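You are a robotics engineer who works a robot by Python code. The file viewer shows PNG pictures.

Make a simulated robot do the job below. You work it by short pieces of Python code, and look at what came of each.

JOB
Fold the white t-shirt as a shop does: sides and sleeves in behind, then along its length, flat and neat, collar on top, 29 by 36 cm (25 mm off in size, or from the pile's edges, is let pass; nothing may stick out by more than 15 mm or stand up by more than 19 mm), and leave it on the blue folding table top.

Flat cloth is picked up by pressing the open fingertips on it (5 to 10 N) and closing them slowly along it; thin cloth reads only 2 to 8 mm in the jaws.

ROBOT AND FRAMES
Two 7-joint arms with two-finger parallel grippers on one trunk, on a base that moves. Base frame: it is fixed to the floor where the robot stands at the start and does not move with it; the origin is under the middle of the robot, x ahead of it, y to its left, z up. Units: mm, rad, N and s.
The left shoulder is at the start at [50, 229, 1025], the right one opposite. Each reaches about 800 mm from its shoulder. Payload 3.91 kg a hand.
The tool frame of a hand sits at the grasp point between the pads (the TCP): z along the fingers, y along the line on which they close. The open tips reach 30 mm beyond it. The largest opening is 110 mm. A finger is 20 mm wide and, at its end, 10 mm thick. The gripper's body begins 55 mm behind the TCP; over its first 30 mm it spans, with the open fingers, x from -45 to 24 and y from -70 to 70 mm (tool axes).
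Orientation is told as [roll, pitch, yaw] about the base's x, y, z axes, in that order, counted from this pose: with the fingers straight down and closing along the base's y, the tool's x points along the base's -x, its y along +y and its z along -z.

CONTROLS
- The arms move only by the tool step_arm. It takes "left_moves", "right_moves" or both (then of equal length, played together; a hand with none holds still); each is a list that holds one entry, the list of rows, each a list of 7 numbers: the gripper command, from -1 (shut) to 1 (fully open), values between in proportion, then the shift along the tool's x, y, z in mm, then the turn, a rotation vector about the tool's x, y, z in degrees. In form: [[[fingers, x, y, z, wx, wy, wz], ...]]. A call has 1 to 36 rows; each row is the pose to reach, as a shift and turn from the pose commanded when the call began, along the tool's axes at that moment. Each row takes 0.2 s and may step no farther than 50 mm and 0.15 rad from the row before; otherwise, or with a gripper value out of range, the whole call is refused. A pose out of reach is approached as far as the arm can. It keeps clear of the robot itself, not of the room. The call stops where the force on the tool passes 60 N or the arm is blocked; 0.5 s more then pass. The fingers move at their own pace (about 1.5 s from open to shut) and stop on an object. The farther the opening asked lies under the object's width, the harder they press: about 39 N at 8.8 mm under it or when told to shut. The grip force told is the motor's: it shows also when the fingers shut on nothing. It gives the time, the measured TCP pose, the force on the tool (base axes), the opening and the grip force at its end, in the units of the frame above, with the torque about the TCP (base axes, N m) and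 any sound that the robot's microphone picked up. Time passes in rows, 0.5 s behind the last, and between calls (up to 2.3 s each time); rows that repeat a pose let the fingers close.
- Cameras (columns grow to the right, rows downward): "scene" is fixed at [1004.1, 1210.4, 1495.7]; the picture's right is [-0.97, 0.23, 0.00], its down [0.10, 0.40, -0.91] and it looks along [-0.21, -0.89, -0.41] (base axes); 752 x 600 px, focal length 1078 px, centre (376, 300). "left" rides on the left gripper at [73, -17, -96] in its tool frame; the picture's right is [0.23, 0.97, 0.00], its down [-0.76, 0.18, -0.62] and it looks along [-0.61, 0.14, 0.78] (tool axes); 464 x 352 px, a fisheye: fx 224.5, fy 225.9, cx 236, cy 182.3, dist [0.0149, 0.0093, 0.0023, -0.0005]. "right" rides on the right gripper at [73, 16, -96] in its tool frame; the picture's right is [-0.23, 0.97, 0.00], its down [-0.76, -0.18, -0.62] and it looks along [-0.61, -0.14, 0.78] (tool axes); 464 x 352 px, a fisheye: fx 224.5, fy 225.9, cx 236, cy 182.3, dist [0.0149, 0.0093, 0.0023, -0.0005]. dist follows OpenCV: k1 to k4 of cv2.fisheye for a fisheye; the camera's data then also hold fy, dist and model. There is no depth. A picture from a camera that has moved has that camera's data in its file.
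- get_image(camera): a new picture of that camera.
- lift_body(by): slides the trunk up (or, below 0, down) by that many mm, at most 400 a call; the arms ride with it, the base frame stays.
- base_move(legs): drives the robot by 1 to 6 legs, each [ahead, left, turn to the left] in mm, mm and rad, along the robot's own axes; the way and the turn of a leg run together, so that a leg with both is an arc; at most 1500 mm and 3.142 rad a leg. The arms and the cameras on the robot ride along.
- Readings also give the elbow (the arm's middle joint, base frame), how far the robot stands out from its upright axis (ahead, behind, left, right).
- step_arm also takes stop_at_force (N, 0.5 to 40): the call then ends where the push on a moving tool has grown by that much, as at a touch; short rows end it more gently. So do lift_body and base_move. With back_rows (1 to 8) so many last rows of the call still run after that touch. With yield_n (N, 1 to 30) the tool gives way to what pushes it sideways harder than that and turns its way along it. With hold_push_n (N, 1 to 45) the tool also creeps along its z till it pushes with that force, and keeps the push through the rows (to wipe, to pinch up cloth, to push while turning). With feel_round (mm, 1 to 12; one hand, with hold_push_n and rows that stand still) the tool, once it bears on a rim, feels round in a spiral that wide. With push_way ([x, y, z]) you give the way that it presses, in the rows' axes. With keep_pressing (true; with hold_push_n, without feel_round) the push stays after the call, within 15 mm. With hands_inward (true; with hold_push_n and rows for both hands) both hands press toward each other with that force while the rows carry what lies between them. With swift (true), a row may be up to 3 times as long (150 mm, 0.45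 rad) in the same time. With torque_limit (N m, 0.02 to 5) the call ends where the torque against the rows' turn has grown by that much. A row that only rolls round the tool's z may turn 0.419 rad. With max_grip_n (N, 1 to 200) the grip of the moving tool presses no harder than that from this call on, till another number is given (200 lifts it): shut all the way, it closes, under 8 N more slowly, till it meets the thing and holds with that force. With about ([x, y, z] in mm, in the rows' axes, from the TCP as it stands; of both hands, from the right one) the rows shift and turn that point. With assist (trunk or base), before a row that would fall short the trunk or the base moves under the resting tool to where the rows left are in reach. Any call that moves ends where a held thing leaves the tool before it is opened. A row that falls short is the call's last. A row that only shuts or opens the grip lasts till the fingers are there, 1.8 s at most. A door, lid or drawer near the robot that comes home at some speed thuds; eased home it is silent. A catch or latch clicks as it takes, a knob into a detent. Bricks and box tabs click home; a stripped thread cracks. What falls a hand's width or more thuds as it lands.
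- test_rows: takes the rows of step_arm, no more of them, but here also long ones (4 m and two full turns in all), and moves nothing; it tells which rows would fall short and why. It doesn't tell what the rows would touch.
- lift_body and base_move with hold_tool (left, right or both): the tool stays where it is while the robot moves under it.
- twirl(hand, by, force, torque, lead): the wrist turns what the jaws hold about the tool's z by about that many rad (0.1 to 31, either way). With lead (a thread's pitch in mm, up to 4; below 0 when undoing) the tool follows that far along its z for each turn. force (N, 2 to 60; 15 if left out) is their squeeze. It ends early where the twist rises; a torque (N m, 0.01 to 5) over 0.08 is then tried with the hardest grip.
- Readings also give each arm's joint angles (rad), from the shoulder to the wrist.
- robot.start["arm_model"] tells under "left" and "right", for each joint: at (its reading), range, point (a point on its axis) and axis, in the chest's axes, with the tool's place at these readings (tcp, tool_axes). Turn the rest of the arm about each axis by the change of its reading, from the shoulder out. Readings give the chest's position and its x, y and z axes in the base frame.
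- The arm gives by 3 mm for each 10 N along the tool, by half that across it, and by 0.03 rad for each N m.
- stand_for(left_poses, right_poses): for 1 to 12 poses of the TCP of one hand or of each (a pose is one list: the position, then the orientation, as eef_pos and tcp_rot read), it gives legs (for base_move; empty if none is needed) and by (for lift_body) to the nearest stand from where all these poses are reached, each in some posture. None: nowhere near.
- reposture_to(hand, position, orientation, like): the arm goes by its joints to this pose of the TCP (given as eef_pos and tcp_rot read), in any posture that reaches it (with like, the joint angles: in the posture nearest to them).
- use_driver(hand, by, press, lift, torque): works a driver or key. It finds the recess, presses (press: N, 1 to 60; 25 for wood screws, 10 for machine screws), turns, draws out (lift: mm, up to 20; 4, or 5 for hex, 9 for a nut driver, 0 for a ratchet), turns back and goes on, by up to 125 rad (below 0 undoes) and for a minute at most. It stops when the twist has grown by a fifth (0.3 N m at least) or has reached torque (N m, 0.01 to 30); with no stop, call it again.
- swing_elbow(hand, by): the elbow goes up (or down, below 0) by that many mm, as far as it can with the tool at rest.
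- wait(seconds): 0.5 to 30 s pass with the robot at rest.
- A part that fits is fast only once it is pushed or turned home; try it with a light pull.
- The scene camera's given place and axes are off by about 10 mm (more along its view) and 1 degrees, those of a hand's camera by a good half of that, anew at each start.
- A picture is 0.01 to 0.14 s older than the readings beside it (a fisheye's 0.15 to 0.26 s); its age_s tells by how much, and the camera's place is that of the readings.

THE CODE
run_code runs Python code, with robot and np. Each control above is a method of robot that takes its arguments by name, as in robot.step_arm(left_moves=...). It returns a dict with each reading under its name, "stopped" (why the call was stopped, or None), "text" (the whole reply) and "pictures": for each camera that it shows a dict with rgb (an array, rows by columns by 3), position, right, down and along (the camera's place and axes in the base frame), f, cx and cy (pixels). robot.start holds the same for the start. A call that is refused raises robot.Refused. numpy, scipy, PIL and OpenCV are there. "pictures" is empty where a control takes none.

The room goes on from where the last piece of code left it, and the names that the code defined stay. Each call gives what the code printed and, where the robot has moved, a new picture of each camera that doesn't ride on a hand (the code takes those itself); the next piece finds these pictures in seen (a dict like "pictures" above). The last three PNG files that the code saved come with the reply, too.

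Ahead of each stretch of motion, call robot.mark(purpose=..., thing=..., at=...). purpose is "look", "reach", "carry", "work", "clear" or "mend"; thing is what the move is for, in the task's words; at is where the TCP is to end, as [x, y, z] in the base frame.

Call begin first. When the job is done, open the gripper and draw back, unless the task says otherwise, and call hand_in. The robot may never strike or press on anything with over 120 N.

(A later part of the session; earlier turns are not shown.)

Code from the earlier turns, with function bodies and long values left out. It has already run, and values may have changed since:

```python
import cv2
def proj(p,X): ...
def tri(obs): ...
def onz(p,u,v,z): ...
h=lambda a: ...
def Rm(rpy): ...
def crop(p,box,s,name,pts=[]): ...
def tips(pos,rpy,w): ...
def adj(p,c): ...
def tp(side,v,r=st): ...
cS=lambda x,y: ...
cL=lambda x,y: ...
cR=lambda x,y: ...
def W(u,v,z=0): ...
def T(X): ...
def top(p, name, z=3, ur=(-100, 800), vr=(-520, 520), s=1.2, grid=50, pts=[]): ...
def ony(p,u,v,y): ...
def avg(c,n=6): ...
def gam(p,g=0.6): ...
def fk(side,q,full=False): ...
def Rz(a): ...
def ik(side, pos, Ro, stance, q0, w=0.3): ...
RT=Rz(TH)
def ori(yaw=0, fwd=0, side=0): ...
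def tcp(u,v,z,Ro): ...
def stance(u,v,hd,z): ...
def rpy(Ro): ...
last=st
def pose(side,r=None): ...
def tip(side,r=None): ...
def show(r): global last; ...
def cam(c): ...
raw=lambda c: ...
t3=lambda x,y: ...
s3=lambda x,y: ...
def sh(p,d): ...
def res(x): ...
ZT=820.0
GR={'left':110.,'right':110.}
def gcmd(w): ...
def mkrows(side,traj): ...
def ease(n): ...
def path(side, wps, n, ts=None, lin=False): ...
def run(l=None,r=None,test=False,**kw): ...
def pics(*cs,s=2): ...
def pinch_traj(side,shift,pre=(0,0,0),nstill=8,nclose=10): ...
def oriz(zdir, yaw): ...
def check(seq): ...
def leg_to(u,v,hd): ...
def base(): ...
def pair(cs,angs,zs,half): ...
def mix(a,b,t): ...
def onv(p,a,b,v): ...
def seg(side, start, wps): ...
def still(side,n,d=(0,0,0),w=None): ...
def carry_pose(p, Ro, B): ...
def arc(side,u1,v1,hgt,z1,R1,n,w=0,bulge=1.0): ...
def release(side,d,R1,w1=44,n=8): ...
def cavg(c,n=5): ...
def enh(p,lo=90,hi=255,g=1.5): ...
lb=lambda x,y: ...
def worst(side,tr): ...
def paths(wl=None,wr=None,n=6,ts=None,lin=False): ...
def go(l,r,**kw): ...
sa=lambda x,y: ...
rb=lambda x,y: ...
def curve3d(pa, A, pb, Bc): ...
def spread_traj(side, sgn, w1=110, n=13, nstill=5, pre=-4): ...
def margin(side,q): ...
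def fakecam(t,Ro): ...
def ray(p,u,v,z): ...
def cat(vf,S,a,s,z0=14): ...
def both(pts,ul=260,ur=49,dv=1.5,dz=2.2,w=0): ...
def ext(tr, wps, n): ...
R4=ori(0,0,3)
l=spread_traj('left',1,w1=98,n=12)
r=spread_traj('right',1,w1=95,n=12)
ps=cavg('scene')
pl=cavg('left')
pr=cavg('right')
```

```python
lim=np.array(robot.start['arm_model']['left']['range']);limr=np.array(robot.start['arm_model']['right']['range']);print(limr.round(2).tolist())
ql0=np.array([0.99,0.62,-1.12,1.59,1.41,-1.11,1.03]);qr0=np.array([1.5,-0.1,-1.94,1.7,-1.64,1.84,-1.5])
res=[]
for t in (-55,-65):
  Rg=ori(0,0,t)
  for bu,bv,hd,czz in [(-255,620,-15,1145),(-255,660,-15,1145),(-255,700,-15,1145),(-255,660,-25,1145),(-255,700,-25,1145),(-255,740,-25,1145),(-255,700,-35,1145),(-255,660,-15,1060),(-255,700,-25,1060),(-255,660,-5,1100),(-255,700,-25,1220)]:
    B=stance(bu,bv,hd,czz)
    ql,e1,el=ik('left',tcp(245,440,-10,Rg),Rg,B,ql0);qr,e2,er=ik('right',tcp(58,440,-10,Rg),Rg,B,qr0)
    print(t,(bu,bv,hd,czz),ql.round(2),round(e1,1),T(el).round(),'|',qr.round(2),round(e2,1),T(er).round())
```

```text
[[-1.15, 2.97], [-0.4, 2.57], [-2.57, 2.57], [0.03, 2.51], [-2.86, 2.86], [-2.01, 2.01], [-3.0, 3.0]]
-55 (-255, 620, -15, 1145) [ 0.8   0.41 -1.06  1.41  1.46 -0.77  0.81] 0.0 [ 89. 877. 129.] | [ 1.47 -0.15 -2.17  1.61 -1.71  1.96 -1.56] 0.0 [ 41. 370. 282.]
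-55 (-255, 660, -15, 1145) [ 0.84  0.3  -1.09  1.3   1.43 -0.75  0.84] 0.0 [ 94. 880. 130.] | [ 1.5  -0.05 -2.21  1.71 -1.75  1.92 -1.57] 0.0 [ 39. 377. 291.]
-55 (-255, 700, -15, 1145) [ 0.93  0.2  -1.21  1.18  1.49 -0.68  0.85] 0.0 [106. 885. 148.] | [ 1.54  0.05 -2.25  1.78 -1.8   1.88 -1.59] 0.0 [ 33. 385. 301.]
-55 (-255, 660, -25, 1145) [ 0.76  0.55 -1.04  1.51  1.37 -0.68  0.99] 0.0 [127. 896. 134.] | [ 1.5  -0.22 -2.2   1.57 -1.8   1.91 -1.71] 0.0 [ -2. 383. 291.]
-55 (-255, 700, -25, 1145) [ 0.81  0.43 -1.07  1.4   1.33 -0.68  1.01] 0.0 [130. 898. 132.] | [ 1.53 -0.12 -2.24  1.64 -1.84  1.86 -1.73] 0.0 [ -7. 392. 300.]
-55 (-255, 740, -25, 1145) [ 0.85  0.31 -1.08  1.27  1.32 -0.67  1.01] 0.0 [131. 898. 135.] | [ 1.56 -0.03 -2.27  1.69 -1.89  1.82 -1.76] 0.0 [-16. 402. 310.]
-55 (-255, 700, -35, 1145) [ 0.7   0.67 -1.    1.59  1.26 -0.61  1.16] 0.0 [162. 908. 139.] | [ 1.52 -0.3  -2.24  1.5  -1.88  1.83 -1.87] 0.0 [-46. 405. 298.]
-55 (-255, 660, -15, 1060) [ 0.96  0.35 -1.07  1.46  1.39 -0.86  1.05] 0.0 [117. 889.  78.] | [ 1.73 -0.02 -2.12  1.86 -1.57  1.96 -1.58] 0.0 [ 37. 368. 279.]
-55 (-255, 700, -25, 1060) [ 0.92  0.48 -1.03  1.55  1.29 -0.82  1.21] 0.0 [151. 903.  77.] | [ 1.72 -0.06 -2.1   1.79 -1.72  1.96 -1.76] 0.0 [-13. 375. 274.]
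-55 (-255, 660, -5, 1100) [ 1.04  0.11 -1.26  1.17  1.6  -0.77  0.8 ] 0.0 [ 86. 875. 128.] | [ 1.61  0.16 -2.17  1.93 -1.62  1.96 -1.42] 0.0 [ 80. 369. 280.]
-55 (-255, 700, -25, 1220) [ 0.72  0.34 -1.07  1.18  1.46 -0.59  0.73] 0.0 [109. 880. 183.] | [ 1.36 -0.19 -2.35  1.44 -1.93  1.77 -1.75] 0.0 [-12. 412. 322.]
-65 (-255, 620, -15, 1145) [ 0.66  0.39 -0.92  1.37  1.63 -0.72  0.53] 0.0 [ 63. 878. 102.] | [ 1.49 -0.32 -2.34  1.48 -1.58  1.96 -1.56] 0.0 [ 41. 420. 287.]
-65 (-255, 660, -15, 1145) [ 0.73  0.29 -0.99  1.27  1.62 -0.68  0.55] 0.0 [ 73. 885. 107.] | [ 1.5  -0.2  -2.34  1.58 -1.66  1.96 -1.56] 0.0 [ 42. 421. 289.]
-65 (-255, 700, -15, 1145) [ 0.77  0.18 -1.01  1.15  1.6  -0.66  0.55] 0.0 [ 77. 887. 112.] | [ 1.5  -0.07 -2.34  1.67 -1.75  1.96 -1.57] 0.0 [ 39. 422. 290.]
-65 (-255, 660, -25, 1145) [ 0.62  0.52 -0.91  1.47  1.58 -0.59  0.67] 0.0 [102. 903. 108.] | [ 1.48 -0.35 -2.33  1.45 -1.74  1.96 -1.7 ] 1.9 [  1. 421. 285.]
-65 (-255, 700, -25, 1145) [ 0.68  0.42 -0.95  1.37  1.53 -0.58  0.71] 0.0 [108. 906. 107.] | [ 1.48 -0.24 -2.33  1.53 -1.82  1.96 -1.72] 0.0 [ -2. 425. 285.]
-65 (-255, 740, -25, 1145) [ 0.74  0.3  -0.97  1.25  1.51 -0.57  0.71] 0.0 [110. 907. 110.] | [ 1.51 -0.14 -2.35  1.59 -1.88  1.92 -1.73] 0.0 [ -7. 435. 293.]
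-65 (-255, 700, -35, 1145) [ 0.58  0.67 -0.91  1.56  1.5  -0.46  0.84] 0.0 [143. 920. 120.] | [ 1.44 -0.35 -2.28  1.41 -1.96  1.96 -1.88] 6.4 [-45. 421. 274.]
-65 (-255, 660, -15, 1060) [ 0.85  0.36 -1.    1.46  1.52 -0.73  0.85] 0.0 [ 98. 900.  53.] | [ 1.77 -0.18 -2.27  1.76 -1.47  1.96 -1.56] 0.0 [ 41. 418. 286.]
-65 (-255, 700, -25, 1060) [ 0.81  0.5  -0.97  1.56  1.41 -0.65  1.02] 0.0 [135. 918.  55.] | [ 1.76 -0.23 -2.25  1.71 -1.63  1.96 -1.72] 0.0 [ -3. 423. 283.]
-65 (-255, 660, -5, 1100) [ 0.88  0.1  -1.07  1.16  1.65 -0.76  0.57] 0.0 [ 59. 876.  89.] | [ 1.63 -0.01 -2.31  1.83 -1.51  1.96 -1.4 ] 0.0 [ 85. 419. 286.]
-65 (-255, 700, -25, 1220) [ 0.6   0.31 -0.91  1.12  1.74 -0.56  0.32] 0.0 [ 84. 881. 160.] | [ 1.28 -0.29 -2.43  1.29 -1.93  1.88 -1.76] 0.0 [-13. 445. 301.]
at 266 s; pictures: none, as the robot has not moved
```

```python
def seqchk(seq,ql,qr):
    for (bu,bv,hd,czz),(ul,ur,v,z,t) in seq:
        B=stance(bu,bv,hd,czz);Rg=ori(0,0,t)
        ql,e1,el=ik('left',tcp(ul,v,z,Rg),Rg,B,ql);qr,e2,er=ik('right',tcp(ur,v,z,Rg),Rg,B,qr)
        print((bu,bv,hd),(v,z,t),ql.round(2),round(e1,1),T(el).round(),'|',qr.round(2),round(e2,1),T(er).round())
qln=np.array(last['left_joint angles']);qrn=np.array(last['right_joint angles'])
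S1=(-250,670,-14,1190)
for S2,S3 in [((-205,410,-14,1190),(-205,60,-3,1190)),((-205,410,-14,1190),(-205,100,-8,1190)),((-205,410,-14,1190),(-215,40,5,1190))]:
    seqchk([(S1,(245,58,470,70,-20)),(S1,(245,58,500,0,-60)),(S1,(245,58,436,-20,-60)),(S1,(245,58,462,6,-60)),(S1,(245,58,500,150,-35)),(S1,(245,58,540,310,-10)),(S1,(245,58,520,250,0)),
      (S2,(290,103,260,250,0)),(S3,(290,103,260,250,0)),(S3,(290,103,200,180,18)),(S3,(290,103,130,90,38)),(S3,(290,103,90,20,52)),(S3,(290,103,40,20,52))],qln,qrn);print()
```

```text
(-250, 670, -14) (470, 70, -20) [ 1.17  0.11 -1.25  1.22  1.21 -1.34  1.26] 0.0 [138. 825. 256.] | [ 1.73  0.34 -2.06  2.07 -1.68  1.47 -1.67] 0.0 [  9. 280. 409.]
(-250, 670, -14) (500, 0, -60) [ 0.71  0.39 -1.04  1.32  1.63 -0.69  0.55] 0.0 [ 71. 932. 153.] | [ 1.4  -0.28 -2.32  1.46 -1.66  1.91 -1.54] 0.0 [ 46. 464. 307.]
(-250, 670, -14) (436, -20, -60) [ 0.75  0.19 -1.08  1.08  1.63 -0.65  0.48] 0.0 [ 75. 867. 152.] | [ 1.42 -0.15 -2.41  1.56 -1.74  1.81 -1.54] 0.0 [ 47. 420. 309.]
(-250, 670, -14) (462, 6, -60) [ 0.76  0.3  -1.09  1.25  1.6  -0.66  0.59] 0.0 [ 81. 901. 159.] | [ 1.46 -0.19 -2.34  1.57 -1.68  1.87 -1.53] 0.0 [ 50. 433. 321.]
(-250, 670, -14) (500, 150, -35) [ 1.18  0.36 -1.15  1.53  1.35 -1.23  1.28] 0.0 [145. 902. 265.] | [ 1.78  0.12 -1.88  1.97 -1.49  1.84 -1.59] 0.0 [ 34. 343. 429.]
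(-250, 670, -14) (540, 310, -10) [ 1.65  0.17 -1.15  1.25  1.54 -1.84  1.34] 0.0 [160. 838. 401.] | [ 1.97  0.34 -1.44  1.93 -1.16  1.84 -1.75] 0.0 [-10. 288. 487.]
(-250, 670, -14) (520, 250, 0) [ 1.61  0.02 -1.28  1.1   1.47 -1.85  1.31] 0.0 [152. 794. 389.] | [ 1.81  0.53 -1.47  2.09 -1.28  1.66 -1.81] 0.0 [-30. 234. 437.]
(-205, 410, -14) (260, 250, 0) [ 1.61  0.02 -1.28  1.1   1.47 -1.85  1.31] 0.0 [197. 534. 389.] | [ 1.81  0.53 -1.47  2.09 -1.28  1.66 -1.81] 0.0 [ 15. -26. 437.]
(-205, 60, -3) (260, 250, 0) [ 1.52  0.76 -1.19  1.64  1.56 -1.92  0.93] 0.0 [105. 473. 366.] | [ 1.95 -0.35 -1.57  1.34 -1.19  1.48 -1.51] 13.9 [103. -60. 476.]
(-205, 60, -3) (200, 180, 18) [ 1.52  0.48 -1.45  1.57  1.39 -1.96  1.11] 0.0 [148. 395. 359.] | [ 1.77 -0.01 -1.67  1.82 -1.46  1.11 -1.37] 0.0 [ 138. -164.  430.]
(-205, 60, -3) (130, 90, 38) [ 1.46  0.03 -1.77  1.16  1.31 -1.96  1.17] 0.0 [164. 259. 332.] | [ 1.44  0.43 -1.83  2.12 -1.93  0.71 -1.42] 0.0 [ 113. -299.  328.]
(-205, 60, -3) (90, 20, 52) [ 1.22 -0.35 -1.85  0.54  1.04 -1.96  0.98] 7.3 [115. 148. 266.] | [ 1.3   0.62 -2.05  2.03 -1.95  0.23 -1.74] 0.0 [  75. -350.  292.]
(-205, 60, -3) (40, 20, 52) [ 1.2  -0.35 -1.73  0.63  0.94 -1.96  1.03] 36.4 [114. 147. 265.] | [ 1.25  0.81 -1.99  2.07 -1.55  0.28 -2.24] 0.0 [  35. -393.  291.]

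(-250, 670, -14) (470, 70, -20) [ 1.17  0.11 -1.25  1.22  1.21 -1.34  1.26] 0.0 [138. 825. 256.] | [ 1.73  0.34 -2.06  2.07 -1.68  1.47 -1.67] 0.0 [  9. 280. 409.]
(-250, 670, -14) (500, 0, -60) [ 0.71  0.39 -1.04  1.32  1.63 -0.69  0.55] 0.0 [ 71. 932. 153.] | [ 1.4  -0.28 -2.32  1.46 -1.66  1.91 -1.54] 0.0 [ 46. 464. 307.]
(-250, 670, -14) (436, -20, -60) [ 0.75  0.19 -1.08  1.08  1.63 -0.65  0.48] 0.0 [ 75. 867. 152.] | [ 1.42 -0.15 -2.41  1.56 -1.74  1.81 -1.54] 0.0 [ 47. 420. 309.]
(-250, 670, -14) (462, 6, -60) [ 0.76  0.3  -1.09  1.25  1.6  -0.66  0.59] 0.0 [ 81. 901. 159.] | [ 1.46 -0.19 -2.34  1.57 -1.68  1.87 -1.53] 0.0 [ 50. 433. 321.]
(-250, 670, -14) (500, 150, -35) [ 1.18  0.36 -1.15  1.53  1.35 -1.23  1.28] 0.0 [145. 902. 265.] | [ 1.78  0.12 -1.88  1.97 -1.49  1.84 -1.59] 0.0 [ 34. 343. 429.]
(-250, 670, -14) (540, 310, -10) [ 1.65  0.17 -1.15  1.25  1.54 -1.84  1.34] 0.0 [160. 838. 401.] | [ 1.97  0.34 -1.44  1.93 -1.16  1.84 -1.75] 0.0 [-10. 288. 487.]
(-250, 670, -14) (520, 250, 0) [ 1.61  0.02 -1.28  1.1   1.47 -1.85  1.31] 0.0 [152. 794. 389.] | [ 1.81  0.53 -1.47  2.09 -1.28  1.66 -1.81] 0.0 [-30. 234. 437.]
(-205, 410, -14) (260, 250, 0) [ 1.61  0.02 -1.28  1.1   1.47 -1.85  1.31] 0.0 [197. 534. 389.] | [ 1.81  0.53 -1.47  2.09 -1.28  1.66 -1.81] 0.0 [ 15. -26. 437.]
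(-205, 100, -8) (260, 250, 0) [ 1.52  0.8  -1.18  1.71  1.58 -1.93  1.05] 0.0 [133. 494. 365.] | [ 1.98 -0.35 -1.57  1.39 -1.17  1.49 -1.56] 4.1 [ 89. -46. 482.]
(-205, 100, -8) (200, 180, 18) [ 1.54  0.49 -1.47  1.6   1.43 -1.96  1.21] 0.0 [174. 408. 363.] | [ 1.77  0.03 -1.67  1.87 -1.44  1.11 -1.45] 0.0 [ 116. -166.  430.]
(-205, 100, -8) (130, 90, 38) [ 1.47  0.02 -1.79  1.13  1.37 -1.96  1.24] 0.0 [180. 265. 336.] | [ 1.46  0.47 -1.84  2.11 -1.79  0.69 -1.62] 0.0 [  75. -296.  334.]
(-205, 100, -8) (90, 20, 52) [ 1.23 -0.35 -1.87  0.5   1.11 -1.96  1.02] 11.7 [123. 159. 269.] | [ 1.14  0.7  -1.83  2.   -1.55  0.42 -2.28] 0.0 [   9. -349.  261.]
(-205, 100, -8) (40, 20, 52) [ 1.21 -0.35 -1.72  0.59  0.98 -1.96  1.07] 41.5 [122. 159. 268.] | [ 1.08  0.86 -1.76  2.01 -1.35  0.5  -2.55] 0.0 [ -30. -380.  265.]

(-250, 670, -14) (470, 70, -20) [ 1.17  0.11 -1.25  1.22  1.21 -1.34  1.26] 0.0 [138. 825. 256.] | [ 1.73  0.34 -2.06  2.07 -1.68  1.47 -1.67] 0.0 [  9. 280. 409.]
(-250, 670, -14) (500, 0, -60) [ 0.71  0.39 -1.04  1.32  1.63 -0.69  0.55] 0.0 [ 71. 932. 153.] | [ 1.4  -0.28 -2.32  1.46 -1.66  1.91 -1.54] 0.0 [ 46. 464. 307.]
(-250, 670, -14) (436, -20, -60) [ 0.75  0.19 -1.08  1.08  1.63 -0.65  0.48] 0.0 [ 75. 867. 152.] | [ 1.42 -0.15 -2.41  1.56 -1.74  1.81 -1.54] 0.0 [ 47. 420. 309.]
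(-250, 670, -14) (462, 6, -60) [ 0.76  0.3  -1.09  1.25  1.6  -0.66  0.59] 0.0 [ 81. 901. 159.] | [ 1.46 -0.19 -2.34  1.57 -1.68  1.87 -1.53] 0.0 [ 50. 433. 321.]
(-250, 670, -14) (500, 150, -35) [ 1.18  0.36 -1.15  1.53  1.35 -1.23  1.28] 0.0 [145. 902. 265.] | [ 1.78  0.12 -1.88  1.97 -1.49  1.84 -1.59] 0.0 [ 34. 343. 429.]
(-250, 670, -14) (540, 310, -10) [ 1.65  0.17 -1.15  1.25  1.54 -1.84  1.34] 0.0 [160. 838. 401.] | [ 1.97  0.34 -1.44  1.93 -1.16  1.84 -1.75] 0.0 [-10. 288. 487.]
(-250, 670, -14) (520, 250, 0) [ 1.61  0.02 -1.28  1.1   1.47 -1.85  1.31] 0.0 [152. 794. 389.] | [ 1.81  0.53 -1.47  2.09 -1.28  1.66 -1.81] 0.0 [-30. 234. 437.]
(-205, 410, -14) (260, 250, 0) [ 1.61  0.02 -1.28  1.1   1.47 -1.85  1.31] 0.0 [197. 534. 389.] | [ 1.81  0.53 -1.47  2.09 -1.28  1.66 -1.81] 0.0 [ 15. -26. 437.]
(-215, 40, 5) (260, 250, 0) [ 1.56  0.56 -1.23  1.44  1.51 -1.9   0.78] 0.0 [ 73. 445. 373.] | [ 1.86 -0.33 -1.52  1.25 -1.3   1.61 -1.46] 0.0 [117. -40. 452.]
(-215, 40, 5) (200, 180, 18) [ 1.52  0.3  -1.44  1.38  1.32 -1.94  0.95] 0.0 [109. 370. 358.] | [ 1.65  0.08 -1.58  1.84 -1.58  1.25 -1.29] 0.0 [ 164. -162.  394.]
(-215, 40, 5) (130, 90, 38) [ 1.41 -0.14 -1.7   0.95  1.14 -1.96  0.98] 0.0 [119. 236. 318.] | [ 1.31  0.54 -1.7   2.16 -2.04  0.83 -1.35] 0.0 [ 132. -303.  297.]
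(-215, 40, 5) (90, 20, 52) [ 1.15 -0.35 -1.63  0.65  0.72 -1.96  0.89] 30.3 [ 84. 170. 253.] | [ 1.12  0.76 -1.85  2.08 -2.14  0.34 -1.61] 0.0 [  82. -364.  260.]
(-215, 40, 5) (40, 20, 52) [ 1.14 -0.35 -1.58  0.75  0.69 -1.96  0.95] 59.6 [ 83. 170. 251.] | [ 1.28  0.89 -2.05  2.13 -1.93  0.2  -1.82] 0.0 [  72. -395.  300.]
at 266 s; pictures: none, as the robot has not moved
```

```python
import itertools
out=[]
for bu,bv,hd,czz in itertools.product((-300,-270,-240),(600,630,660),(-12,-5,2),(1145,1200)):
    B=stance(bu,bv,hd,czz);ql=qln;qr=qrn;em=0;cl=1e9;els=[]
    for v,z,t in [(470,50,-25),(450,15,-45),(432,-15,-58),(464,6,-58)]:
        Rg=ori(0,0,t)
        ql,e1,el=ik('left',tcp(245,v,z,Rg),Rg,B,ql);qr,e2,er=ik('right',tcp(58,v,z,Rg),Rg,B,qr)
        e=T(el);em=max(em,e1,e2);cl=min(cl,np.hypot(max(80-e[0],0),max(928-e[1],0)))
    out.append((em,cl,(bu,bv,hd,czz),e.round(),ql.round(2),qr.round(2)))
for x in sorted([x for x in out if x[0]<0.5],key=lambda x:-x[1])[:14]: print(round(x[1]),*x[2:])
print()
for S3 in [(-195,60,-15,1190),(-195,20,-15,1190),(-190,40,-12,1145),(-200,0,-10,1145)]:
    seqchk([(S3,(280,93,200,200,10)),(S3,(280,93,150,130,25)),(S3,(280,93,110,60,40)),(S3,(280,93,90,20,50)),(S3,(280,93,50,25,50))],np.array([1.52,0.76,-1.19,1.64,1.56,-1.92,0.93]),np.array([1.95,-0.35,-1.57,1.34,-1.19,1.48,-1.51]));print()
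```

```text
133 (-300, 600, 2, 1145) [ -0. 822. 152.] [ 0.94 -0.   -0.99  0.86  1.67 -1.    0.34] [ 1.57 -0.06 -2.25  1.59 -1.49  1.9  -1.48]
130 (-300, 600, -5, 1200) [  4. 822. 176.] [ 0.81  0.11 -0.9   0.89  1.64 -0.95  0.27] [ 1.41 -0.23 -2.31  1.33 -1.61  1.87 -1.6 ]
129 (-300, 630, 2, 1145) [  3. 825. 160.] [ 0.97 -0.09 -1.01  0.76  1.67 -0.97  0.32] [ 1.58  0.03 -2.27  1.67 -1.53  1.89 -1.47]
128 (-270, 600, 2, 1200) [  5. 824. 174.] [ 0.81  0.01 -0.98  0.89  1.62 -0.95  0.28] [ 1.43 -0.1  -2.31  1.54 -1.54  1.85 -1.4 ]
124 (-300, 660, -5, 1200) [ 10. 825. 192.] [ 0.88 -0.07 -0.91  0.68  1.63 -0.9   0.22] [ 1.45 -0.06 -2.33  1.5  -1.68  1.83 -1.58]
124 (-300, 630, -5, 1200) [  9. 826. 184.] [ 0.85  0.03 -0.93  0.8   1.65 -0.92  0.26] [ 1.43 -0.14 -2.32  1.43 -1.64  1.85 -1.59]
120 (-270, 630, 2, 1200) [ 11. 829. 184.] [ 0.85 -0.07 -1.03  0.79  1.65 -0.9   0.26] [ 1.44 -0.01 -2.32  1.63 -1.59  1.83 -1.38]
110 (-300, 600, -5, 1145) [ 12. 841. 132.] [ 0.85  0.17 -0.91  1.07  1.59 -0.98  0.46] [ 1.56 -0.19 -2.25  1.48 -1.52  1.91 -1.58]
105 (-300, 630, -5, 1145) [ 16. 845. 136.] [ 0.88  0.09 -0.92  1.    1.56 -0.96  0.46] [ 1.57 -0.11 -2.26  1.56 -1.56  1.9  -1.57]
104 (-270, 600, 2, 1145) [ 17. 846. 134.] [ 0.88  0.08 -1.02  1.07  1.61 -0.96  0.47] [ 1.57 -0.07 -2.25  1.68 -1.45  1.89 -1.37]
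103 (-300, 600, -12, 1200) [ 19. 844. 165.] [ 0.73  0.3  -0.87  1.09  1.63 -0.89  0.37] [ 1.38 -0.35 -2.31  1.21 -1.66  1.88 -1.71]
102 (-270, 600, -5, 1200) [ 19. 845. 161.] [ 0.74  0.18 -0.94  1.09  1.58 -0.9   0.39] [ 1.42 -0.22 -2.31  1.44 -1.57  1.87 -1.5 ]
100 (-240, 600, 2, 1200) [ 20. 847. 159.] [ 0.75  0.08 -1.01  1.08  1.56 -0.9   0.4 ] [ 1.42 -0.11 -2.31  1.63 -1.52  1.84 -1.3 ]
98 (-300, 630, -12, 1200) [ 23. 848. 168.] [ 0.76  0.22 -0.88  1.02  1.6  -0.88  0.38] [ 1.42 -0.27 -2.33  1.31 -1.67  1.85 -1.69]

(-195, 60, -15) (200, 200, 10) [ 1.45  0.89 -1.27  1.91  1.51 -1.96  1.25] 0.0 [174. 435. 351.] | [ 1.85 -0.31 -1.61  1.61 -1.32  1.27 -1.51] 0.0 [  92. -137.  450.]
(-195, 60, -15) (150, 130, 25) [ 1.48  0.59 -1.57  1.73  1.41 -1.96  1.39] 0.0 [211. 349. 344.] | [ 1.64  0.01 -1.76  1.93 -1.61  0.94 -1.47] 0.0 [  97. -238.  389.]
(-195, 60, -15) (110, 60, 40) [ 1.42  0.26 -1.82  1.39  1.38 -1.96  1.42] 0.0 [219. 248. 320.] | [ 1.4   0.29 -1.9   2.01 -1.85  0.61 -1.63] 0.0 [  63. -318.  313.]
(-195, 60, -15) (90, 20, 50) [ 1.36  0.02 -1.99  1.06  1.4  -1.96  1.35] 0.0 [201. 178. 296.] | [ 1.25  0.42 -1.96  1.94 -1.71  0.38 -2.  ] 0.0 [  30. -351.  272.]
(-195, 60, -15) (50, 25, 50) [ 1.35 -0.13 -2.02  0.86  1.44 -1.96  1.29] 0.0 [183. 135. 296.] | [ 1.25  0.56 -1.93  1.99 -1.55  0.41 -2.21] 0.0 [   4. -383.  278.]

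(-195, 20, -15) (200, 200, 10) [ 1.43  1.01 -1.25  1.95  1.51 -1.95  1.17] 0.0 [152. 426. 351.] | [ 1.79 -0.35 -1.57  1.56 -1.38  1.26 -1.5 ] 19.3 [  94. -165.  433.]
(-195, 20, -15) (150, 130, 25) [ 1.46  0.71 -1.56  1.81  1.38 -1.96  1.35] 0.0 [199. 346. 343.] | [ 1.61 -0.12 -1.73  1.82 -1.63  0.97 -1.45] 0.0 [ 104. -239.  378.]
(-195, 20, -15) (110, 60, 40) [ 1.42  0.38 -1.81  1.51  1.34 -1.96  1.42] 0.0 [219. 248. 321.] | [ 1.36  0.16 -1.87  1.94 -1.9   0.65 -1.56] 0.0 [  77. -323.  301.]
(-195, 20, -15) (90, 20, 50) [ 1.37  0.16 -1.97  1.22  1.36 -1.96  1.39] 0.0 [211. 180. 299.] | [ 1.25  0.29 -1.95  1.89 -1.85  0.38 -1.81] 0.0 [  50. -357.  266.]
(-195, 20, -15) (50, 25, 50) [ 1.37  0.02 -2.    1.07  1.41 -1.96  1.36] 0.0 [202. 139. 301.] | [ 1.28  0.42 -1.97  1.96 -1.71  0.37 -1.98] 0.0 [  33. -391.  280.]

(-190, 40, -12) (200, 200, 10) [ 1.66  0.87 -1.39  1.87  1.64 -1.96  1.2 ] 0.0 [162. 429. 348.] | [ 1.92 -0.31 -1.52  1.55 -1.25  1.34 -1.48] 0.0 [ 100. -139.  426.]
(-190, 40, -12) (150, 130, 25) [ 1.63  0.58 -1.64  1.75  1.53 -1.96  1.36] 0.0 [202. 347. 341.] | [ 1.71  0.01 -1.66  1.94 -1.54  1.01 -1.4 ] 0.0 [ 116. -240.  367.]
(-190, 40, -12) (110, 60, 40) [ 1.57  0.26 -1.88  1.47  1.49 -1.96  1.41] 0.0 [217. 249. 318.] | [ 1.45  0.3  -1.81  2.1  -1.86  0.7  -1.49] 0.0 [  89. -327.  285.]
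(-190, 40, -12) (90, 20, 50) [ 1.51  0.03 -2.05  1.2   1.52 -1.96  1.38] 0.0 [207. 180. 296.] | [ 1.31  0.44 -1.9   2.07 -1.9   0.44 -1.7 ] 0.0 [  58. -365.  246.]
(-190, 40, -12) (50, 25, 50) [ 1.51 -0.12 -2.08  1.03  1.58 -1.96  1.33] 0.0 [194. 138. 296.] | [ 1.35  0.58 -1.92  2.12 -1.73  0.42 -1.89] 0.0 [  36. -399.  260.]

(-200, 0, -10) (200, 200, 10) [ 1.65  0.92 -1.38  1.82  1.6  -1.96  1.07] 0.0 [130. 412. 345.] | [ 1.97 -0.35 -1.57  1.46 -1.19  1.26 -1.52] 13.1 [  89. -156.  436.]
(-200, 0, -10) (150, 130, 25) [ 1.62  0.64 -1.63  1.75  1.48 -1.96  1.25] 0.0 [175. 338. 338.] | [ 1.8  -0.1  -1.72  1.82 -1.46  0.92 -1.41] 0.0 [ 113. -236.  392.]
(-200, 0, -10) (110, 60, 40) [ 1.56  0.33 -1.86  1.5   1.43 -1.96  1.34] 0.0 [198. 244. 316.] | [ 1.53  0.17 -1.86  2.01 -1.86  0.62 -1.38] 0.0 [ 107. -321.  307.]
(-200, 0, -10) (90, 20, 50) [ 1.5   0.11 -2.03  1.26  1.45 -1.96  1.34] 0.0 [196. 178. 294.] | [ 1.37  0.32 -1.94  2.   -2.01  0.4  -1.49] 0.0 [  84. -363.  257.]
(-200, 0, -10) (50, 25, 50) [ 1.51 -0.03 -2.05  1.11  1.51 -1.96  1.31] 0.0 [188. 136. 296.] | [ 1.44  0.44 -2.01  2.07 -1.9   0.33 -1.61] 0.0 [  71. -396.  280.]
at 266 s; pictures: none, as the robot has not moved
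```

```python
robot.mark(purpose='work',thing='slide the open end of the t-shirt over the table edge',at=tcp(74,453,10,R4).tolist())
b=base();o=robot.base_move(legs=[leg_to(b[0],b[1]+45,b[2])]);show(o)
robot.mark(purpose='reach',thing='open end (shoulders and hem) of the t-shirt',at=tcp(58,463,4,ori(0,0,-58)).tolist())
R5=ori(0,0,-15)
l,r=paths([(tip('left')+[0,0,30],R4,98),((246,470,78),R5,104)],[(tip('right')+[0,0,30],R4,95),((58,470,74),R5,104)],n=6)
o=go(l,r)
ps=cavg('scene');crop(ps,(270,360,600,600),4,'c.png')
o=robot.base_move(legs=[leg_to(-280,612,-3)],hold_tool='both');show(o)
pl,pr=pics('left','right')
```

```text
t 268.7 stopped None base [321.8, 501.8, -0.479] chest [323.9, 503.4, 1145.4]
  left tip [251.2 449.3  14.3] F [-1.5, -0.6, 5.4] w 98.0 g 0.3 q [ 1.23  0.36 -1.35  1.41  1.22 -1.65  1.27] el [145. 721. 229.]
  right tip [ 74.8 451.2   9.6] F [-1.3, -0.4, 4.6] w 94.9 g 0.1 q [ 1.57  0.15 -1.88  1.86 -1.66  1.24 -1.68] el [ 25. 159. 318.]
every row is in reach
t 270.7 stopped None base [321.8, 501.7, -0.479] chest [324.3, 503.2, 1145.4]
  left tip [246.5 470.2  78.1] F [-0.4, -0.1, 0.0] w 103.9 g 0.0 q [ 1.18  0.6  -1.15  1.68  1.35 -1.54  1.24] el [131. 798. 231.]
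  right tip [ 58.4 469.5  74.5] F [-0.2, 0.1, 0.0] w 103.0 g 0.1 q [ 1.73 -0.11 -1.81  1.75 -1.46  1.55 -1.57] el [ 39. 239. 368.]
["left joints allow a turn about the tool's z of: [4.189, -1.745]", "right joints allow a turn about the tool's z of: [4.712, -1.396]"]
t 273.9 stopped None base [327.2, 621.7, -0.267] chest [329.2, 621.6, 1145.1]
  left tip [246.1 469.5  77.7] F [-0.4, 0.2, 0.2] w 103.9 g 0.0 q [ 1.32 -0.11 -1.23  0.95  1.29 -1.48  1.03] el [ 79. 773. 257.]
  right tip [ 57.9 470.4  73.8] F [-0.4, 0.7, 0.0] w 103.0 g 0.0 q [ 1.8   0.48 -1.94  2.12 -1.54  1.5  -1.59] el [ 32. 245. 383.]
at 274 s; pictures: scene, c.png, left.png, right.png
```

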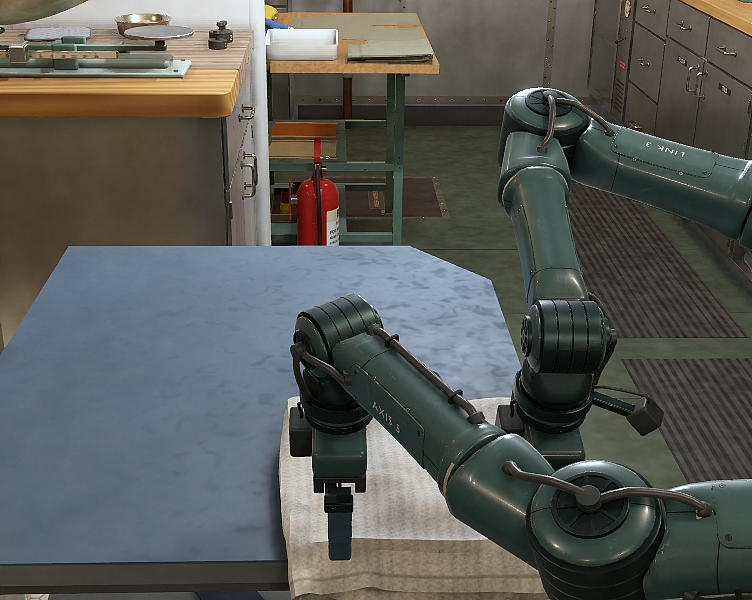

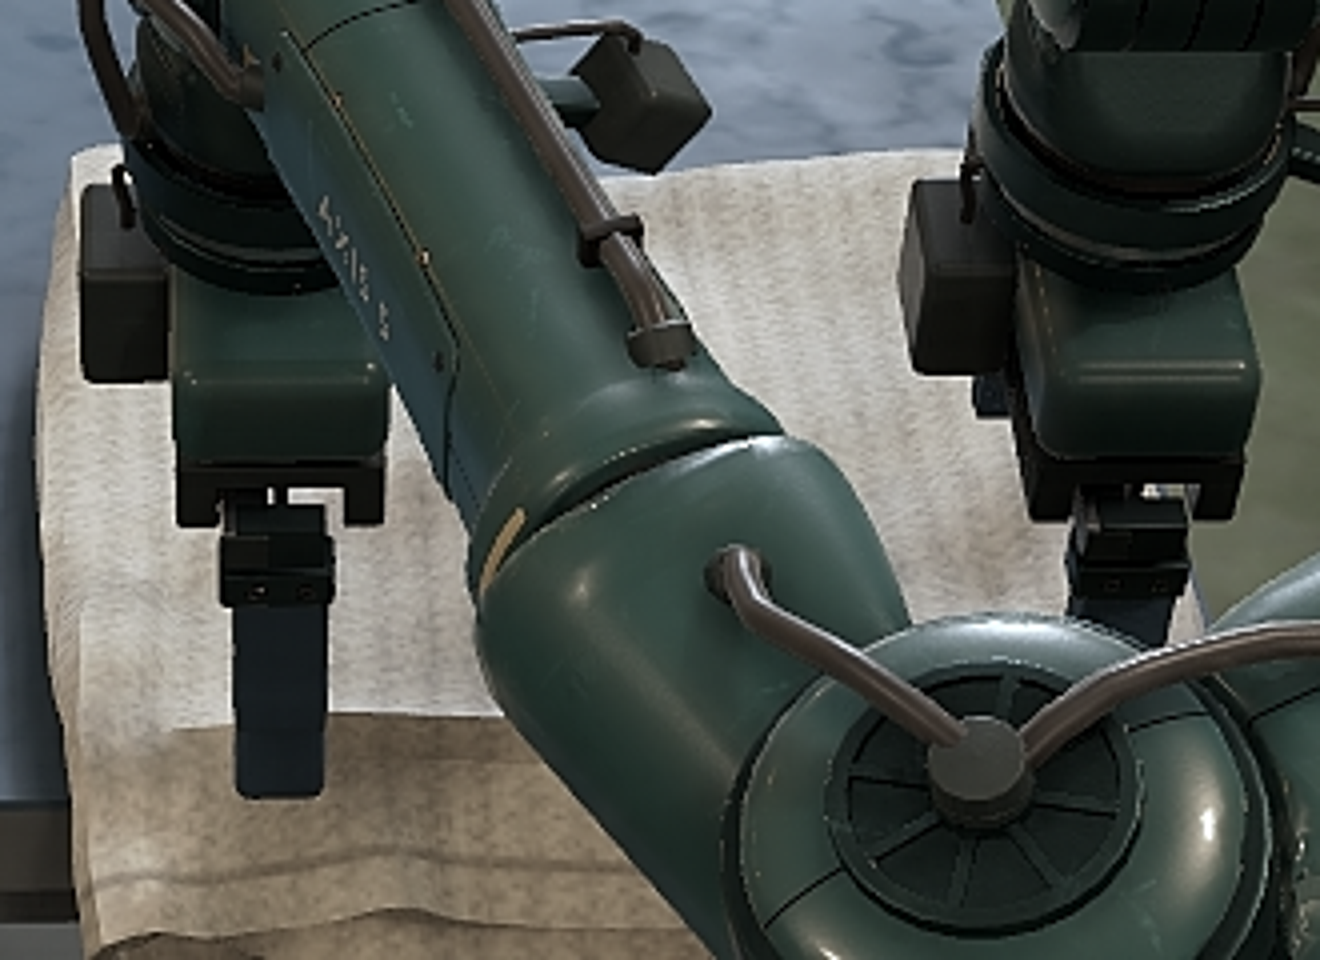

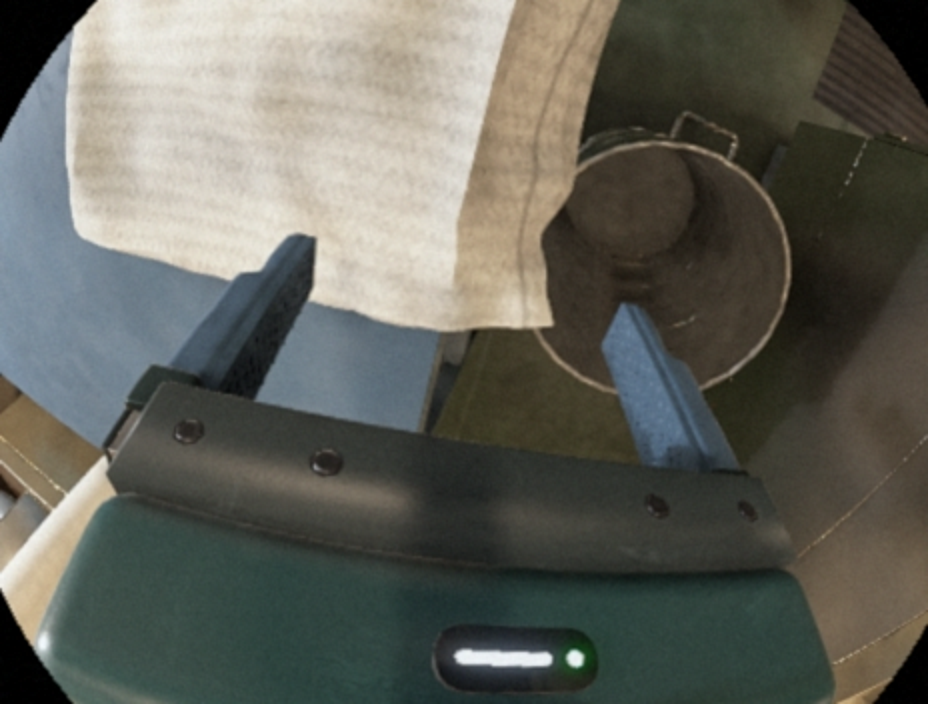

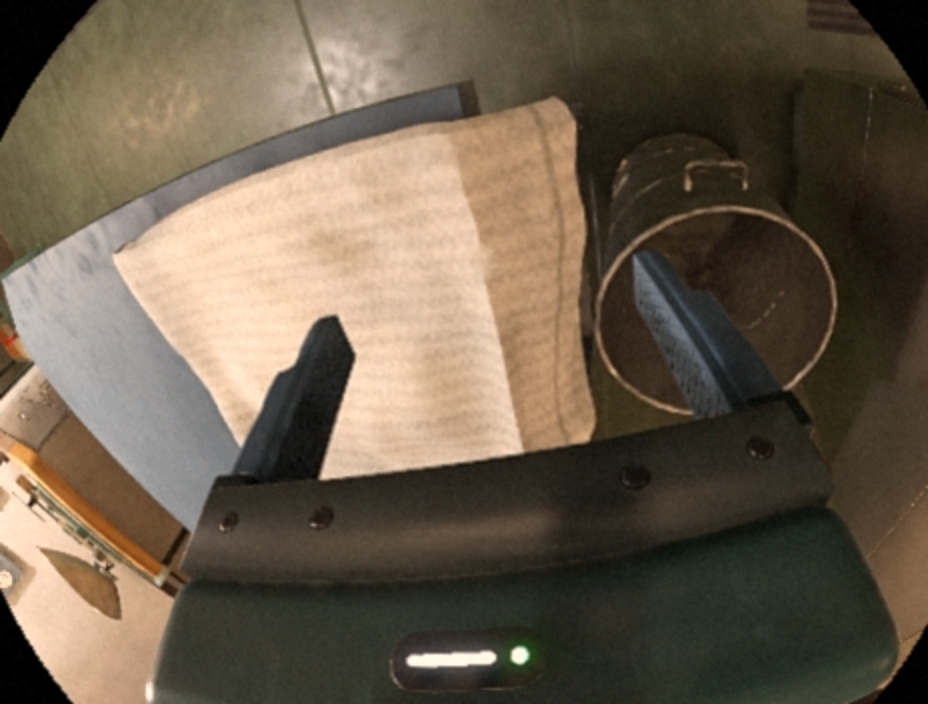

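```python
pl=cavg('left');pr=cavg('right');ps=cavg('scene')
top(pl,'a.png',z=0,ur=(140,380),vr=(380,580),s=3.6,grid=20)
top(pr,'b.png',z=0,ur=(-30,210),vr=(380,580),s=3.6,grid=20)
for n,p in (('l',pl),('r',pr),('s',ps)): print(n,T(np.array(p['position'])).round())
print(base())
for px in [(295,598),(310,593),(340,593),(370,587)]:
    print(px,[T(onz(ps,*px,ZT+z)).round().tolist() for z in (10,0,-10,-20)])
```

```text
l [174. 488. 207.]
r [-21. 518. 194.]
s [ 249. 1337.  685.]
[-279.8  614.5   -2.9]
Traceback (most recent call last):
  File "code97", line 7, in <module>
    print(px,[T(onz(ps,*px,ZT+z)).round().tolist() for z in (10,0,-10,-20)])
                ~~~^^^^^^^^^^^^^
  File "code2", line 30, in onz
    o,d=ray(p,u,v);return o+d*(z-o[2])/d[2]
        ~~~^^^^^^^
TypeError: ray() missing 1 required positional argument: 'z'
at 274 s; pictures: a.png, b.png
```

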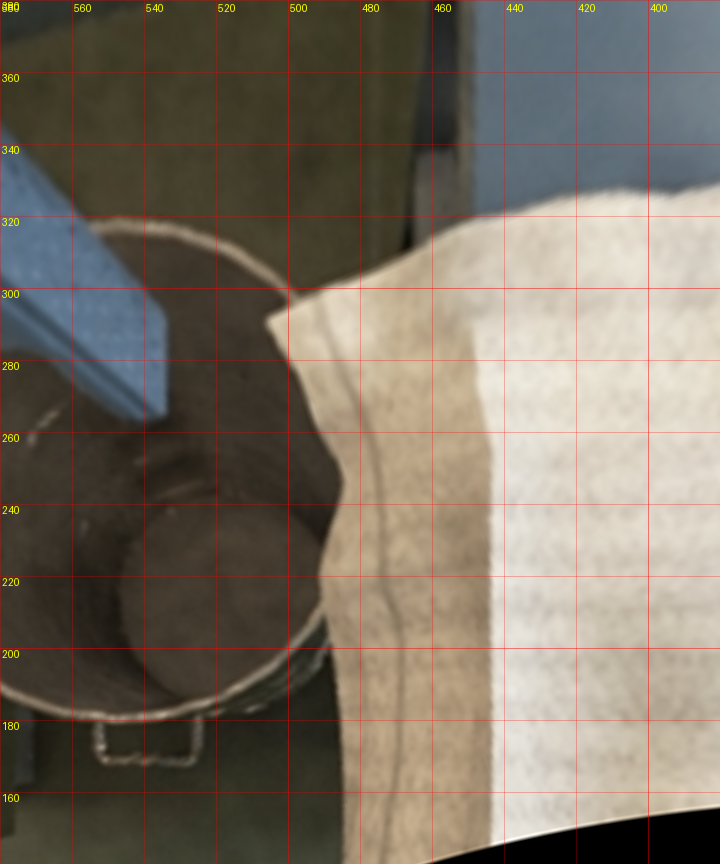

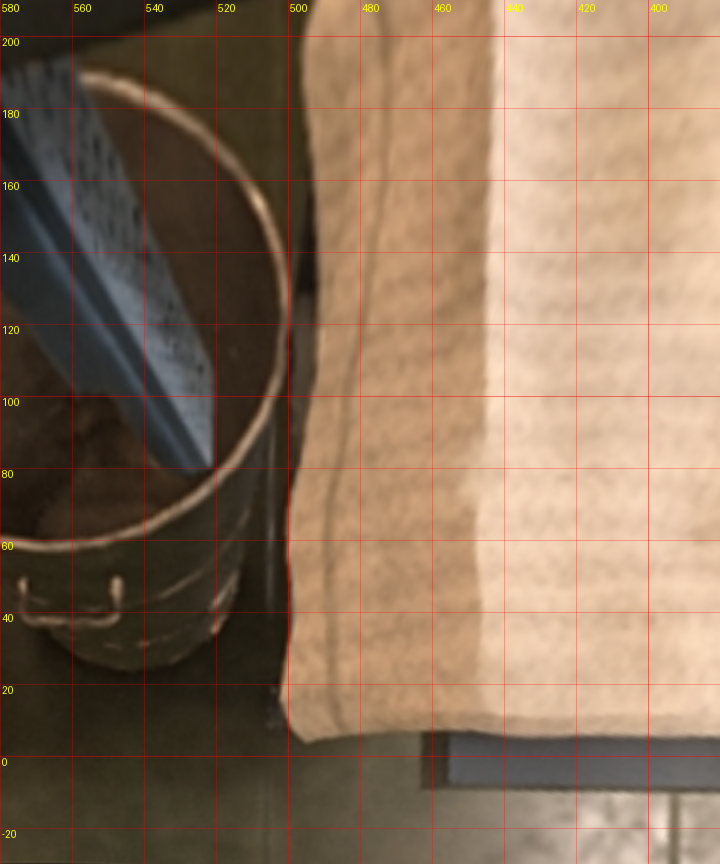

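```python
def ray(p,a,b):
    o=np.array(p['position'],float);M=np.array([p['right'],p['down'],p['along']],float).T
    if p.get('dist') is not None and len(p['dist'])==4:
        K=np.array([[p['f'],0,p['cx']],[0,p.get('fy',p['f']),p['cy']],[0,0,1.]])
        xy=cv2.fisheye.undistortPoints(np.array([[[a,b]]],float),K,np.array(p['dist'],float))[0,0]
    else: xy=np.array([(a-p['cx'])/p['f'],(b-p['cy'])/p['f']])
    d=M@np.r_[xy,1];return o,d/np.linalg.norm(d)
for p in (pl,pr,ps):
    X=W(200,480,0);a,b=proj(p,X);print(T(onz(p,float(a),float(b),ZT)).round(1))
Rg=ori(0,0,-58)
wl=[((245,474,24),ori(0,0,-35),106),((245,473,-1),ori(0,0,-50),106),((245,462,-13),Rg,106)]
wr=[((58,482,20),ori(0,0,-35),106),((58,481,-5),ori(0,0,-50),106),((58,469,-17),Rg,106)]
l,r=paths(wl,wr,n=9)
o=go(l,r)
pl,pr=pics('left','right')
```

```text
[200. 480.   0.]
[200. 480.   0.]
[200. 480.   0.]
every row is in reach
t 276.1 stopped None base [327.2, 621.7, -0.267] chest [329.1, 621.8, 1145.1]
  left tip [245.7 462.3 -13.1] F [-0.6, 0.2, 0.2] w 103.9 g 0.1 q [ 0.82  0.1  -0.94  1.06  1.54 -0.95  0.46] el [ 19. 845. 122.]
  right tip [ 58.  469.3 -16.6] F [-0.4, 0.9, 0.0] w 105.8 g 0.0 q [ 1.51 -0.14 -2.28  1.56 -1.52  1.87 -1.47] el [ 66. 427. 295.]
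["left joints allow a turn about the tool's z of: [3.316, -2.443]", "right joints allow a turn about the tool's z of: [4.538, -1.396]"]
at 276 s; pictures: scene, left.png, right.png
```

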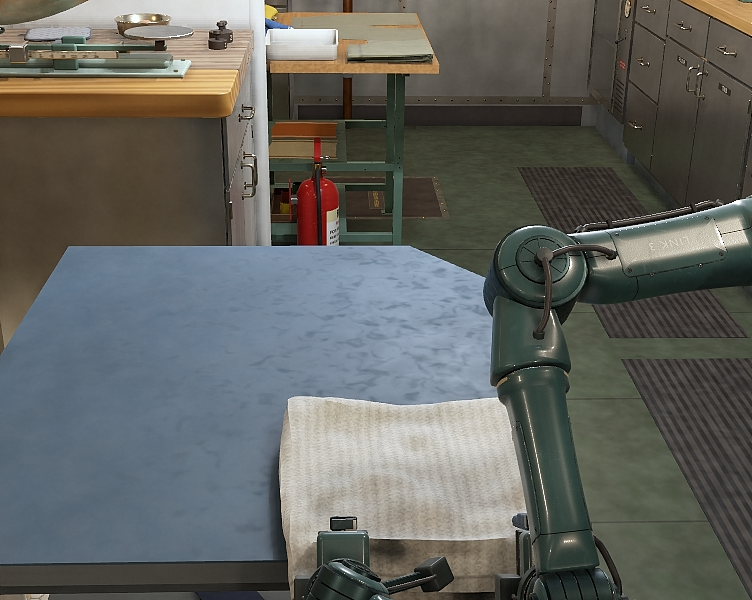

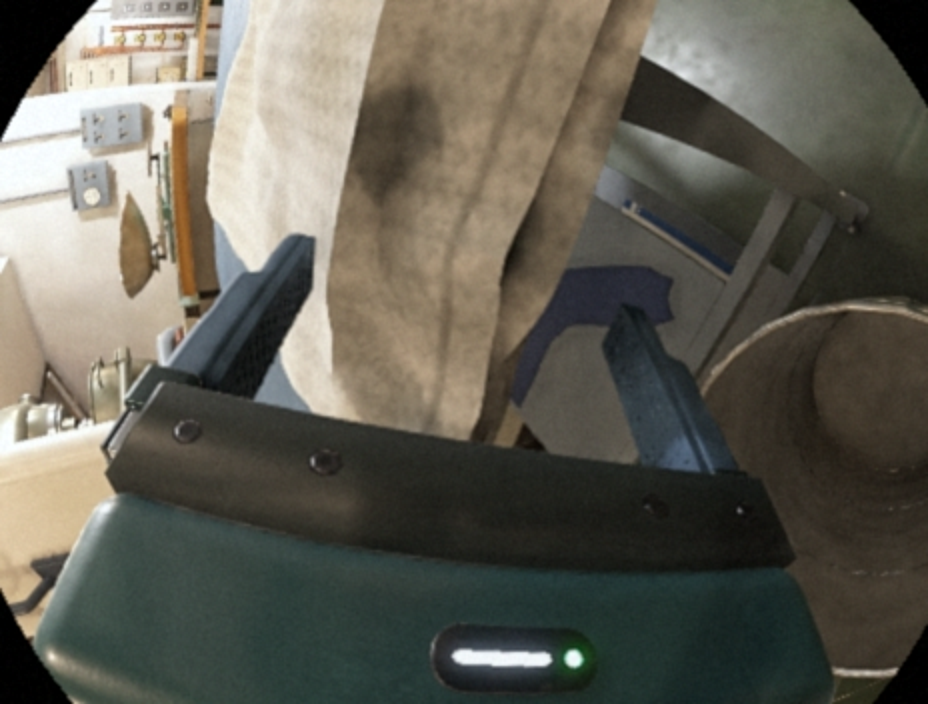

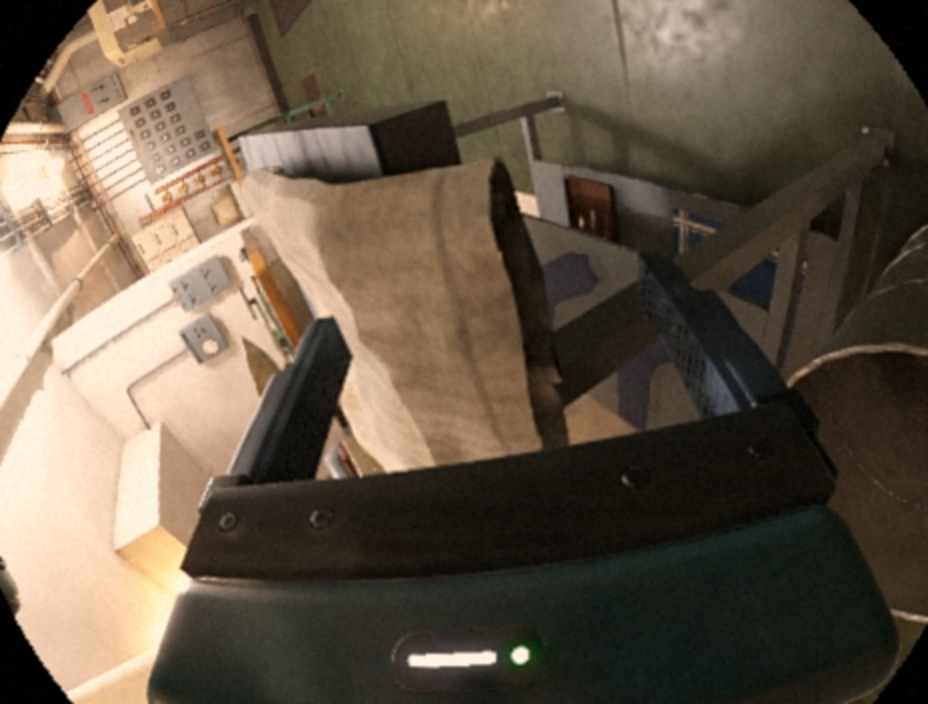

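```python
yv=RT.T@Rg[:,1]
def scoop(side,u,ve,z0):
    p=tip(side);c=lambda v,z,w:np.array([u,v,z+z0])-yv*w/2
    w0=GR[side];c0=c(ve,-57,w0)
    tr=[(p+(c0-p)*s,Rg,w0) for s in (0.2,0.55,0.87)]
    for dv,z,w in [(0.5,-55,w0),(2,-46,100),(5,-35,88),(7,-23,75),(6,-12,62),(3,-4,49),(1,-1,36),(1,-1,24),(1,-1,14)]:
        tr.append((c(ve+dv,z,w),Rg,w))
    tr+=[(c(ve+1,-1,9),Rg,0)]*3
    return tr
l=scoop('left',245,457,3);r=scoop('right',58,463,-1.5)
print([x[0].round().tolist() for x in l])
o=go(l,r)
pl,pr=pics('left','right')
```

```text
[[246.0, 456.0, -12.0], [245.0, 444.0, -11.0], [245.0, 433.0, -10.0], [245.0, 429.0, -7.0], [245.0, 433.0, -1.0], [245.0, 439.0, 5.0], [245.0, 444.0, 12.0], [245.0, 447.0, 17.0], [245.0, 447.0, 20.0], [245.0, 448.0, 17.0], [245.0, 452.0, 12.0], [245.0, 454.0, 8.0], [245.0, 456.0, 6.0], [245.0, 456.0, 6.0], [245.0, 456.0, 6.0]]
every row is in reach
t 279.2 stopped None base [327.2, 621.7, -0.267] chest [328.3, 621.9, 1145.6]
  left tip [243.7 452.9  12.3] F [-1.0, -2.0, 9.7] w 7.3 g 30.2 q [ 0.84  0.11 -0.96  1.11  1.55 -0.93  0.51] el [ 23. 847. 128.]
  right tip [ 57.7 461.1   3.7] F [-0.6, -1.3, 7.7] w 7.6 g 15.5 q [ 1.56 -0.11 -2.26  1.62 -1.51  1.9  -1.46] el [ 68. 418. 309.]
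["left joints allow a turn about the tool's z of: [3.491, -2.443]", "right joints allow a turn about the tool's z of: [4.538, -1.396]"]
at 279 s; pictures: scene, left.png, right.png
```

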